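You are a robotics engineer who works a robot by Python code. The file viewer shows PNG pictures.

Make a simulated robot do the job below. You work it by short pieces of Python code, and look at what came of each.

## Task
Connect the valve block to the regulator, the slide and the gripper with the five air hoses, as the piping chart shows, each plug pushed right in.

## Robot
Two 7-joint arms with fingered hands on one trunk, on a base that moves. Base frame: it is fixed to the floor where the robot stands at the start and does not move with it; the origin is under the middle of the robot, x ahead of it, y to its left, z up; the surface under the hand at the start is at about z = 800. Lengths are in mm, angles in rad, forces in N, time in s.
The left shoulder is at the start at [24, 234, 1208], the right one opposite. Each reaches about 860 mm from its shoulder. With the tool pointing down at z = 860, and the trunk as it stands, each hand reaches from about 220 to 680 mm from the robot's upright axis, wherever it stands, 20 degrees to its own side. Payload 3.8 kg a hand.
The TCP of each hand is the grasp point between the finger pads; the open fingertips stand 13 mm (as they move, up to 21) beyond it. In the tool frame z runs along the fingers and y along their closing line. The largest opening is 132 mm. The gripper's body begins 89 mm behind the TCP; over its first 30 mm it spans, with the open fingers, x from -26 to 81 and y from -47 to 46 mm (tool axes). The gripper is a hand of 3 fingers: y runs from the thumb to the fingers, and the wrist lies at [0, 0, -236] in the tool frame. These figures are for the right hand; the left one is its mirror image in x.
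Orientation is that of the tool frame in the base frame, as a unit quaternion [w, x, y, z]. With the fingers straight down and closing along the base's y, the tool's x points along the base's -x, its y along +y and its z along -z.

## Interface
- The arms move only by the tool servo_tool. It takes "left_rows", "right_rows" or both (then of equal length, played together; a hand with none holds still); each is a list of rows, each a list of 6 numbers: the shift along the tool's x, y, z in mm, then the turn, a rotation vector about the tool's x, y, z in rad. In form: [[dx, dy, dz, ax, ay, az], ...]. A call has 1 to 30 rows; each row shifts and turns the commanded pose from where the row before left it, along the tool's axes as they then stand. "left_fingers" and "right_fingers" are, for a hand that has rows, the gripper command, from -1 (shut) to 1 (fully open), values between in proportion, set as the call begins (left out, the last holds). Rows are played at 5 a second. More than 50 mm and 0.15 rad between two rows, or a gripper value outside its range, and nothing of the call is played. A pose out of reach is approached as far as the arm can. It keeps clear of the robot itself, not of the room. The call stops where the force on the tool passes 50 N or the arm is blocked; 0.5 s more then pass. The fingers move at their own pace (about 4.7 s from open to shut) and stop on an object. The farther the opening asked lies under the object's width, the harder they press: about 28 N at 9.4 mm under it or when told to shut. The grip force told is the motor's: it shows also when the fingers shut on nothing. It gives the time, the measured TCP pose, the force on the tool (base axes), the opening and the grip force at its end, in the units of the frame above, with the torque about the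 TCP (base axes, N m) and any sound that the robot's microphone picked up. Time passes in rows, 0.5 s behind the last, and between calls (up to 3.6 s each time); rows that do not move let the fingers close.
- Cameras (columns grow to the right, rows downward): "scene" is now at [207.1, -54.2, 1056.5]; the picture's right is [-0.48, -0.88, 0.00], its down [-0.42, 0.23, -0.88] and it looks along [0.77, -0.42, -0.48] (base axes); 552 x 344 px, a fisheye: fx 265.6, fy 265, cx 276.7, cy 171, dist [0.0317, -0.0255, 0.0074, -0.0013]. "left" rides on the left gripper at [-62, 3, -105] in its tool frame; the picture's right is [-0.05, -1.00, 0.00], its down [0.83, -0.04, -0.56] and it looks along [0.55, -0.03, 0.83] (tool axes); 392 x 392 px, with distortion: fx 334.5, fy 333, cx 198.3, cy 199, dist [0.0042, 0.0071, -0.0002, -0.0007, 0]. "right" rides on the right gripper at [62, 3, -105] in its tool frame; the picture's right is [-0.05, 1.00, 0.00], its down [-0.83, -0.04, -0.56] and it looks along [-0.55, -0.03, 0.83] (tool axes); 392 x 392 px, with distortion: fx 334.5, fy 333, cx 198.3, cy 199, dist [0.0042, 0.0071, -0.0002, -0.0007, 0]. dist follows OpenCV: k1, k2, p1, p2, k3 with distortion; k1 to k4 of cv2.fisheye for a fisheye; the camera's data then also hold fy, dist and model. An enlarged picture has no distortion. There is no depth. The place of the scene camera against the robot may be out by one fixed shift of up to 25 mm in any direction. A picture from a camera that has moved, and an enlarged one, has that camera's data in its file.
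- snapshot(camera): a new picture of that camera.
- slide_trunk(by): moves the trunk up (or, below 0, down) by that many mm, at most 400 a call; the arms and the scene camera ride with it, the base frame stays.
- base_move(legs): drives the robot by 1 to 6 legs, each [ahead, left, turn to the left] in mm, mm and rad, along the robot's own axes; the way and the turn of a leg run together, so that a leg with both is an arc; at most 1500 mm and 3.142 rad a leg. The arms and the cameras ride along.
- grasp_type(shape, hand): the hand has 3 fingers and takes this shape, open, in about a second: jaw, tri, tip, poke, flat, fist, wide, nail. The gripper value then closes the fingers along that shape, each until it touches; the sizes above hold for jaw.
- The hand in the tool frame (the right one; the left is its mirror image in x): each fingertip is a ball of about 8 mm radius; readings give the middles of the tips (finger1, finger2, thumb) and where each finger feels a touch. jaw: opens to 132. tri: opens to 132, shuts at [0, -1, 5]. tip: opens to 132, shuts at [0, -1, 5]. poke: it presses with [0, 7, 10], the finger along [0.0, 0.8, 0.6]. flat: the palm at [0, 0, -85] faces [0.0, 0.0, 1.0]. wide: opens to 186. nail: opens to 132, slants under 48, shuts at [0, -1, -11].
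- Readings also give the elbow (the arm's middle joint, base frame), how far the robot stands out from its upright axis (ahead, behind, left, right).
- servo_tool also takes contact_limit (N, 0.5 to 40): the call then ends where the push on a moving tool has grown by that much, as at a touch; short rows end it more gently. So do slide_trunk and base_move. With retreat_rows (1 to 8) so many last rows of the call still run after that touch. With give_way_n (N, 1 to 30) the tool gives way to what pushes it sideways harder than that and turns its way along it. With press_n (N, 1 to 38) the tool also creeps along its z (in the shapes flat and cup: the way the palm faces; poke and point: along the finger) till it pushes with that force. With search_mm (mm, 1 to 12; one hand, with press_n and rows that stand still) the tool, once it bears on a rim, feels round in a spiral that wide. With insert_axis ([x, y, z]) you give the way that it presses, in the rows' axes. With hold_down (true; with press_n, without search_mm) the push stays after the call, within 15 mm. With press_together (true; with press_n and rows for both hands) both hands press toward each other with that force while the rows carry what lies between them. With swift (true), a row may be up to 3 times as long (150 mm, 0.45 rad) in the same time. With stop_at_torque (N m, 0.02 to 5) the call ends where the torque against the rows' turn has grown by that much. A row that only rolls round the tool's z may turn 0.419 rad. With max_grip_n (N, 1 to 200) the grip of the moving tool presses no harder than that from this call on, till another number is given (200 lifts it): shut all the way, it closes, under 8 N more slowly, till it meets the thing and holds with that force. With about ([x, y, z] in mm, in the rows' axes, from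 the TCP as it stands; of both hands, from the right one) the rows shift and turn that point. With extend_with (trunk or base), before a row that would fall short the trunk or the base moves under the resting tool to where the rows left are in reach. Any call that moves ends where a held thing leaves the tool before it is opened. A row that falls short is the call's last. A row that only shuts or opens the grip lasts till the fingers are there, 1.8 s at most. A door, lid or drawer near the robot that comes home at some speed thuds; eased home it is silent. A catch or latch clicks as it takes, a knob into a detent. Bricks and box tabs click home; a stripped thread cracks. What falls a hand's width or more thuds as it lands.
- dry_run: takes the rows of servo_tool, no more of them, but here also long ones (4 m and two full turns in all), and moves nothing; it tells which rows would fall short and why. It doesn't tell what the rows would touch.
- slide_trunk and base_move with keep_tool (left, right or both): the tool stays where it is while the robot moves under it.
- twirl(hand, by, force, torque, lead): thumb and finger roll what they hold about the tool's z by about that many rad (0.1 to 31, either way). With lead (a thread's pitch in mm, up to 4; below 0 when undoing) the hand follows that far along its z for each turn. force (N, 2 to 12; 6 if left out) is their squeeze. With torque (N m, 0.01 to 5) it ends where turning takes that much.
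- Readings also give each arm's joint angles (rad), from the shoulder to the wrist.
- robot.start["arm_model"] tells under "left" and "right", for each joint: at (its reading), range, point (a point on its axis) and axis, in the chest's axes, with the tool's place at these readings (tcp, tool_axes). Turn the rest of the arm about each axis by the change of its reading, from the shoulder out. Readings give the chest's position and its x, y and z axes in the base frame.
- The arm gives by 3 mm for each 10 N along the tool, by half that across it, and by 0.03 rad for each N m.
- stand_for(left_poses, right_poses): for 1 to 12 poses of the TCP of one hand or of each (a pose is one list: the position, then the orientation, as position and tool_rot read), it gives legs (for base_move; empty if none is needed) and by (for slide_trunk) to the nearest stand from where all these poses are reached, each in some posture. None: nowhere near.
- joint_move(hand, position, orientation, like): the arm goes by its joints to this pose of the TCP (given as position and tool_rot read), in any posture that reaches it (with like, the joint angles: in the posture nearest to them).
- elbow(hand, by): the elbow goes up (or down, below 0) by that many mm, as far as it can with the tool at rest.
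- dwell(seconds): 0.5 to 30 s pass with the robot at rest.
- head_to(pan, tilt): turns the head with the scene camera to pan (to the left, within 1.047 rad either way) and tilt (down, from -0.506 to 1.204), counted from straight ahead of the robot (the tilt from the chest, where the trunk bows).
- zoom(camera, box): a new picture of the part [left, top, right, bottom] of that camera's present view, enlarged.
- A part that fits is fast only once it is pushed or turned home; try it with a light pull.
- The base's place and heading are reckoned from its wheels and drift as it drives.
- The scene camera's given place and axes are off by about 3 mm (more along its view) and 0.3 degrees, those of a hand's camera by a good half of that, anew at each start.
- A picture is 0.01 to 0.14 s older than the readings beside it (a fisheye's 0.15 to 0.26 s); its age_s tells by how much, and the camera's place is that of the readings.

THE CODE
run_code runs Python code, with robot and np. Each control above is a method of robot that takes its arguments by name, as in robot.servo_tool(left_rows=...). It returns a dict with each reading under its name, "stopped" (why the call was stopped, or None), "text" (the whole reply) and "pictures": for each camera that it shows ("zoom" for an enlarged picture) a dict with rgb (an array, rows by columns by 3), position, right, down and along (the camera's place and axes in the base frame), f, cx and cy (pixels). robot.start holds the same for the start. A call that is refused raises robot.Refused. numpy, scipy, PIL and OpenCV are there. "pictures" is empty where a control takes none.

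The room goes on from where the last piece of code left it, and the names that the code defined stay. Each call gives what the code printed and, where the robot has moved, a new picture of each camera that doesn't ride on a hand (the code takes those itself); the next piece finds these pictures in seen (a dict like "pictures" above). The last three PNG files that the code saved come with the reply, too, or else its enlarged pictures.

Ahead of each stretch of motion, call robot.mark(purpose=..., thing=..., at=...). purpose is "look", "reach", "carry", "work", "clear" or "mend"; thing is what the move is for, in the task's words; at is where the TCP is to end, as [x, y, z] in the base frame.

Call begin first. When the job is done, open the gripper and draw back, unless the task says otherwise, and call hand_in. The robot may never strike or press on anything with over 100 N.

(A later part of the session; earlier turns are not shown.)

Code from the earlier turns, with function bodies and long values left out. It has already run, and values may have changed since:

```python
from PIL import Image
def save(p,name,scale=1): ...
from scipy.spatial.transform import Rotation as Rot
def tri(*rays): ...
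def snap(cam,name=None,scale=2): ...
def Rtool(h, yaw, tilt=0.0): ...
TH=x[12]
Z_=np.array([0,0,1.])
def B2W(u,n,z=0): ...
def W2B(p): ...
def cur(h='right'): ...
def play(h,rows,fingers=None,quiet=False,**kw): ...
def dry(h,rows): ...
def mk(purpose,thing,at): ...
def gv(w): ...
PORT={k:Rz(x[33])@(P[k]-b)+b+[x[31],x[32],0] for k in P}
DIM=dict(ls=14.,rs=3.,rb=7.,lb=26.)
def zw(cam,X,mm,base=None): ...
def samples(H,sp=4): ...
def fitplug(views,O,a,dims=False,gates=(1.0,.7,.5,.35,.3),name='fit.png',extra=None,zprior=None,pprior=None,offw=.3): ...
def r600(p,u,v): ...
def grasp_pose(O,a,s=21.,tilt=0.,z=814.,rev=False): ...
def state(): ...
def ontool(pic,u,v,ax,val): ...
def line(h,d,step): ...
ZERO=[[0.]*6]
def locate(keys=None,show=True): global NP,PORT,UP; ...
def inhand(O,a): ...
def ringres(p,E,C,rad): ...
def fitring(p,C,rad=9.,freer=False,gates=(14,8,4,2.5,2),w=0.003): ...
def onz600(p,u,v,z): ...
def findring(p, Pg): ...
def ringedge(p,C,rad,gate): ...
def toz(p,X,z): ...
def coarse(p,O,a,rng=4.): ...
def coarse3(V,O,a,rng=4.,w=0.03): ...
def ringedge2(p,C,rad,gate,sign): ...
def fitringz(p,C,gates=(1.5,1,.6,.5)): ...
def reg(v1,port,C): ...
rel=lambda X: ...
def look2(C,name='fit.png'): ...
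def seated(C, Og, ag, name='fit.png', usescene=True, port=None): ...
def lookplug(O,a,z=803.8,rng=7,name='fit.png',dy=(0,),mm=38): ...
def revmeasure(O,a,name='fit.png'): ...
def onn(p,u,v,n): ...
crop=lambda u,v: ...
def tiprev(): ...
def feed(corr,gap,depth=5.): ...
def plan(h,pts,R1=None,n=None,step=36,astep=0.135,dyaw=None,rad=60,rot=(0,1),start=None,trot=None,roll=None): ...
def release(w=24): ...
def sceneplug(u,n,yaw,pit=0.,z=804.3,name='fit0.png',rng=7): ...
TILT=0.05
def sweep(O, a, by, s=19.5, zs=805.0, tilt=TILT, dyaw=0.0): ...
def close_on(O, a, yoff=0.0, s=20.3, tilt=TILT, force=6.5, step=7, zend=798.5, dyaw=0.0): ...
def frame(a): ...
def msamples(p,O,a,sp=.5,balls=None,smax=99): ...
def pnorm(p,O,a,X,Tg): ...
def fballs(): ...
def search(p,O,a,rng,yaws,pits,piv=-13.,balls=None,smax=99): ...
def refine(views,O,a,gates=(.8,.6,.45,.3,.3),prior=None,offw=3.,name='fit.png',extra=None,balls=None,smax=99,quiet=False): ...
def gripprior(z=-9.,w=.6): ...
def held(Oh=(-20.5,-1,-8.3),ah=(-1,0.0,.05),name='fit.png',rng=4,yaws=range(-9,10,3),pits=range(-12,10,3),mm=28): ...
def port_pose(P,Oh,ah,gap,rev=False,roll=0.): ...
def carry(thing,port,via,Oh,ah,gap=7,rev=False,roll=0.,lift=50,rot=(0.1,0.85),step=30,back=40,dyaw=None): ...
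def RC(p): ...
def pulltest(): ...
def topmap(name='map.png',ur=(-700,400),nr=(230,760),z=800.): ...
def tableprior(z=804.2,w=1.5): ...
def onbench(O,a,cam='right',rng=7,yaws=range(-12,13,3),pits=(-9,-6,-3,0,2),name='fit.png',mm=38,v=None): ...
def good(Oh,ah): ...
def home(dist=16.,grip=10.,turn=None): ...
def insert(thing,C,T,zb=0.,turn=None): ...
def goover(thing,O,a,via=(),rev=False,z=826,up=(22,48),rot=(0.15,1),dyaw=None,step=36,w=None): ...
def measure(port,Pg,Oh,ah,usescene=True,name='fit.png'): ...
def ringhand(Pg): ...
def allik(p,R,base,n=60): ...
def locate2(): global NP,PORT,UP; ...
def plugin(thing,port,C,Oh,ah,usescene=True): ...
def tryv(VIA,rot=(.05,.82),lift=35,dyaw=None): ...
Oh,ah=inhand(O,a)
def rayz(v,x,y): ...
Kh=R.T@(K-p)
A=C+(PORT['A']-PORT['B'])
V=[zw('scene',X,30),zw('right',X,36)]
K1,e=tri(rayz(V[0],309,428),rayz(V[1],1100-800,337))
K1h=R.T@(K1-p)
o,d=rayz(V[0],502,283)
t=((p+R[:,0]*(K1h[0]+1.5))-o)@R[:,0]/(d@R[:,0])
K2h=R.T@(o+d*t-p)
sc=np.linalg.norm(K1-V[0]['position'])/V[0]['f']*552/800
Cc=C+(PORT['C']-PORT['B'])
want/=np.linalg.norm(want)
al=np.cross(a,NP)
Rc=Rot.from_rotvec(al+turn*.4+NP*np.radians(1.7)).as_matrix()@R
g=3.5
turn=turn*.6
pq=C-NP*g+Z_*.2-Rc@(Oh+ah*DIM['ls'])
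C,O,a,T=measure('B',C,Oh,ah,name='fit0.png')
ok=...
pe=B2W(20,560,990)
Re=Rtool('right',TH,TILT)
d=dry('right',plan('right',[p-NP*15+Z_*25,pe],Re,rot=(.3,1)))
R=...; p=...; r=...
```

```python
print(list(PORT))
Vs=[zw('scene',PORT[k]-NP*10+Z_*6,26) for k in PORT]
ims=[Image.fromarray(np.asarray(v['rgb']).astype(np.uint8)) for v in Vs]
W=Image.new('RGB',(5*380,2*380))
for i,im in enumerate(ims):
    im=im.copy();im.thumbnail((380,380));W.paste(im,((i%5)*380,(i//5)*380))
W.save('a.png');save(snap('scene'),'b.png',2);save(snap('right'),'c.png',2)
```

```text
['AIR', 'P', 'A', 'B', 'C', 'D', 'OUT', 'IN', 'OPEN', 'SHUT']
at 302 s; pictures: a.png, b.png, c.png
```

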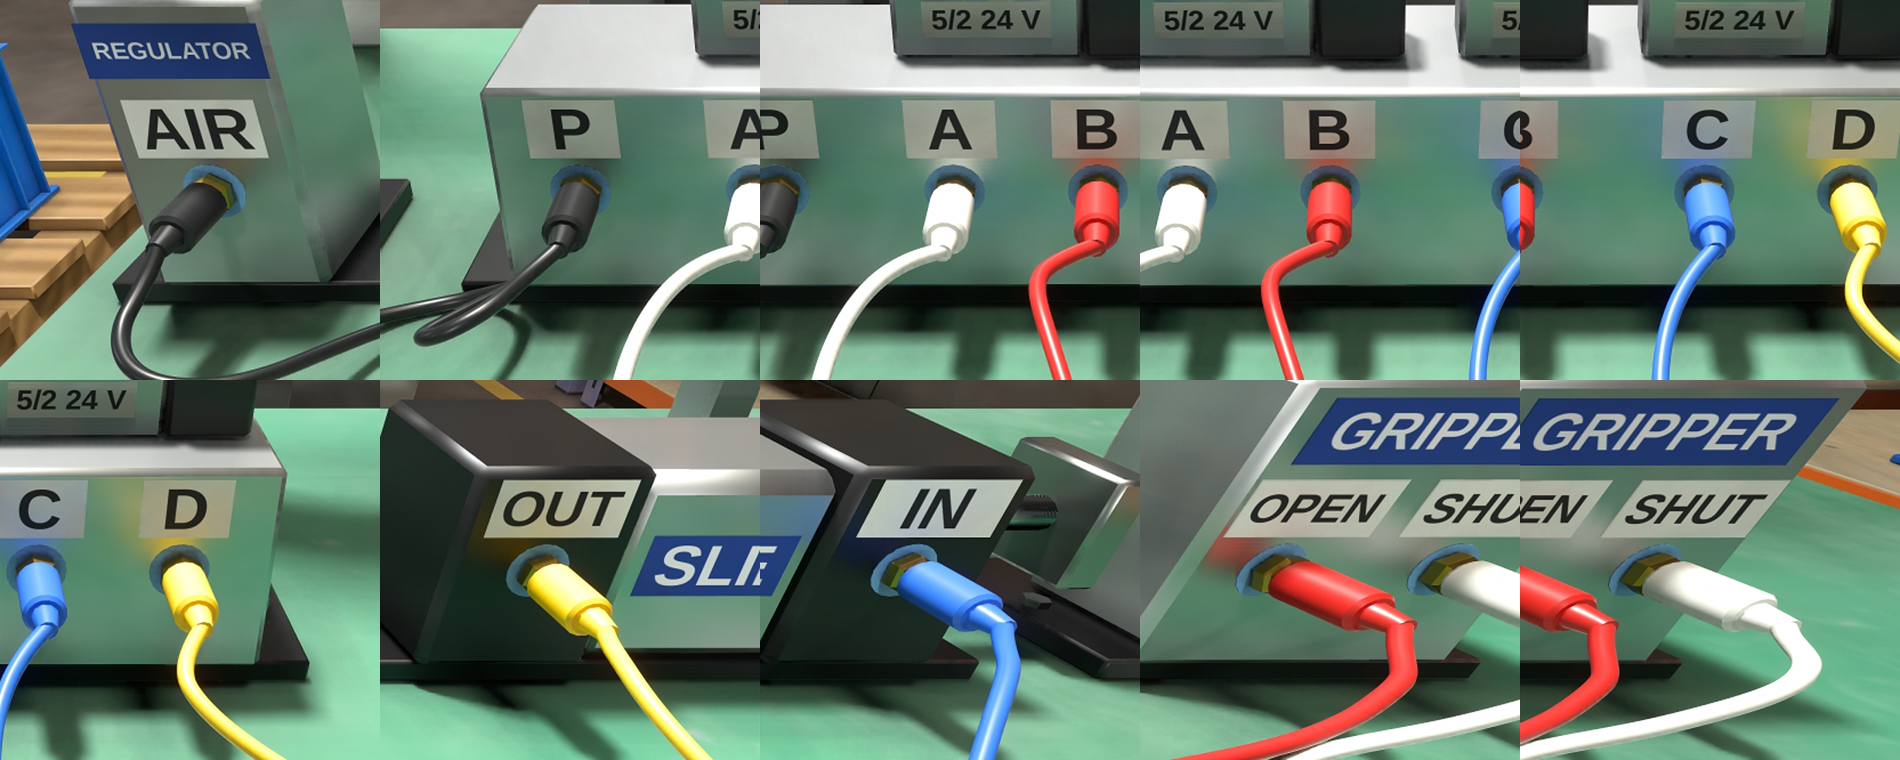

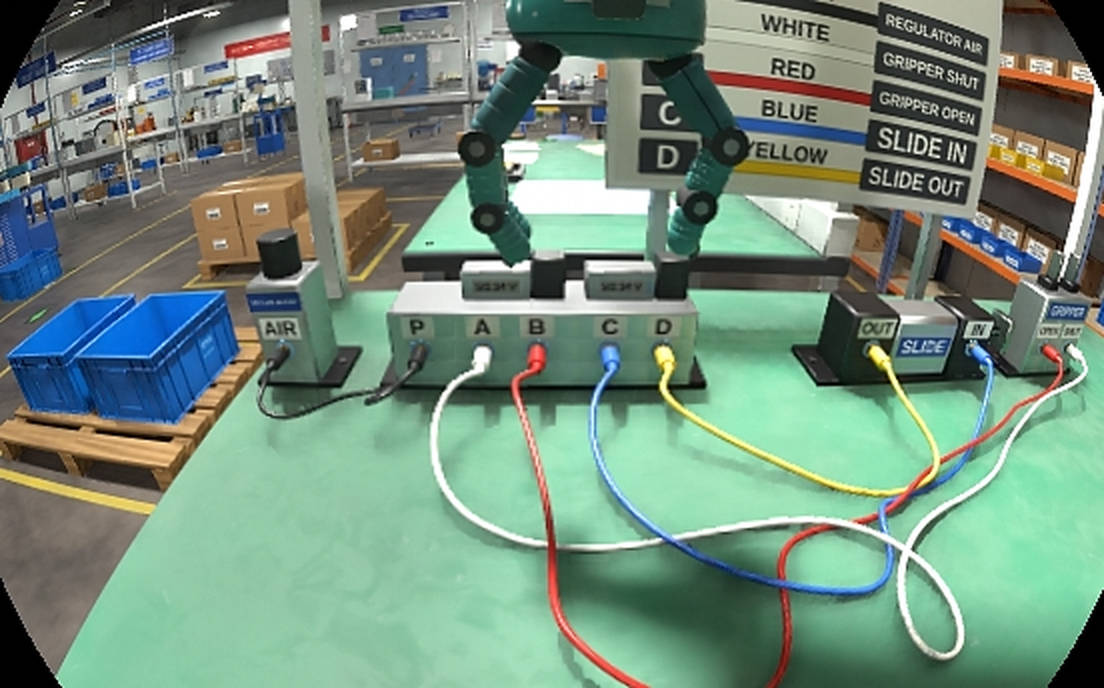

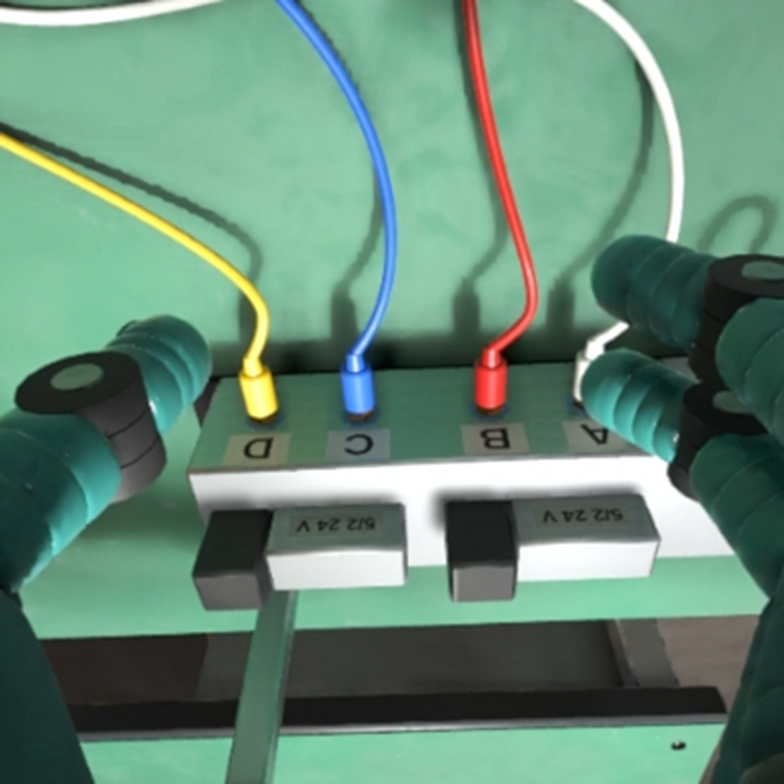

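Request:
hand_in()

```text
Handed in.
```

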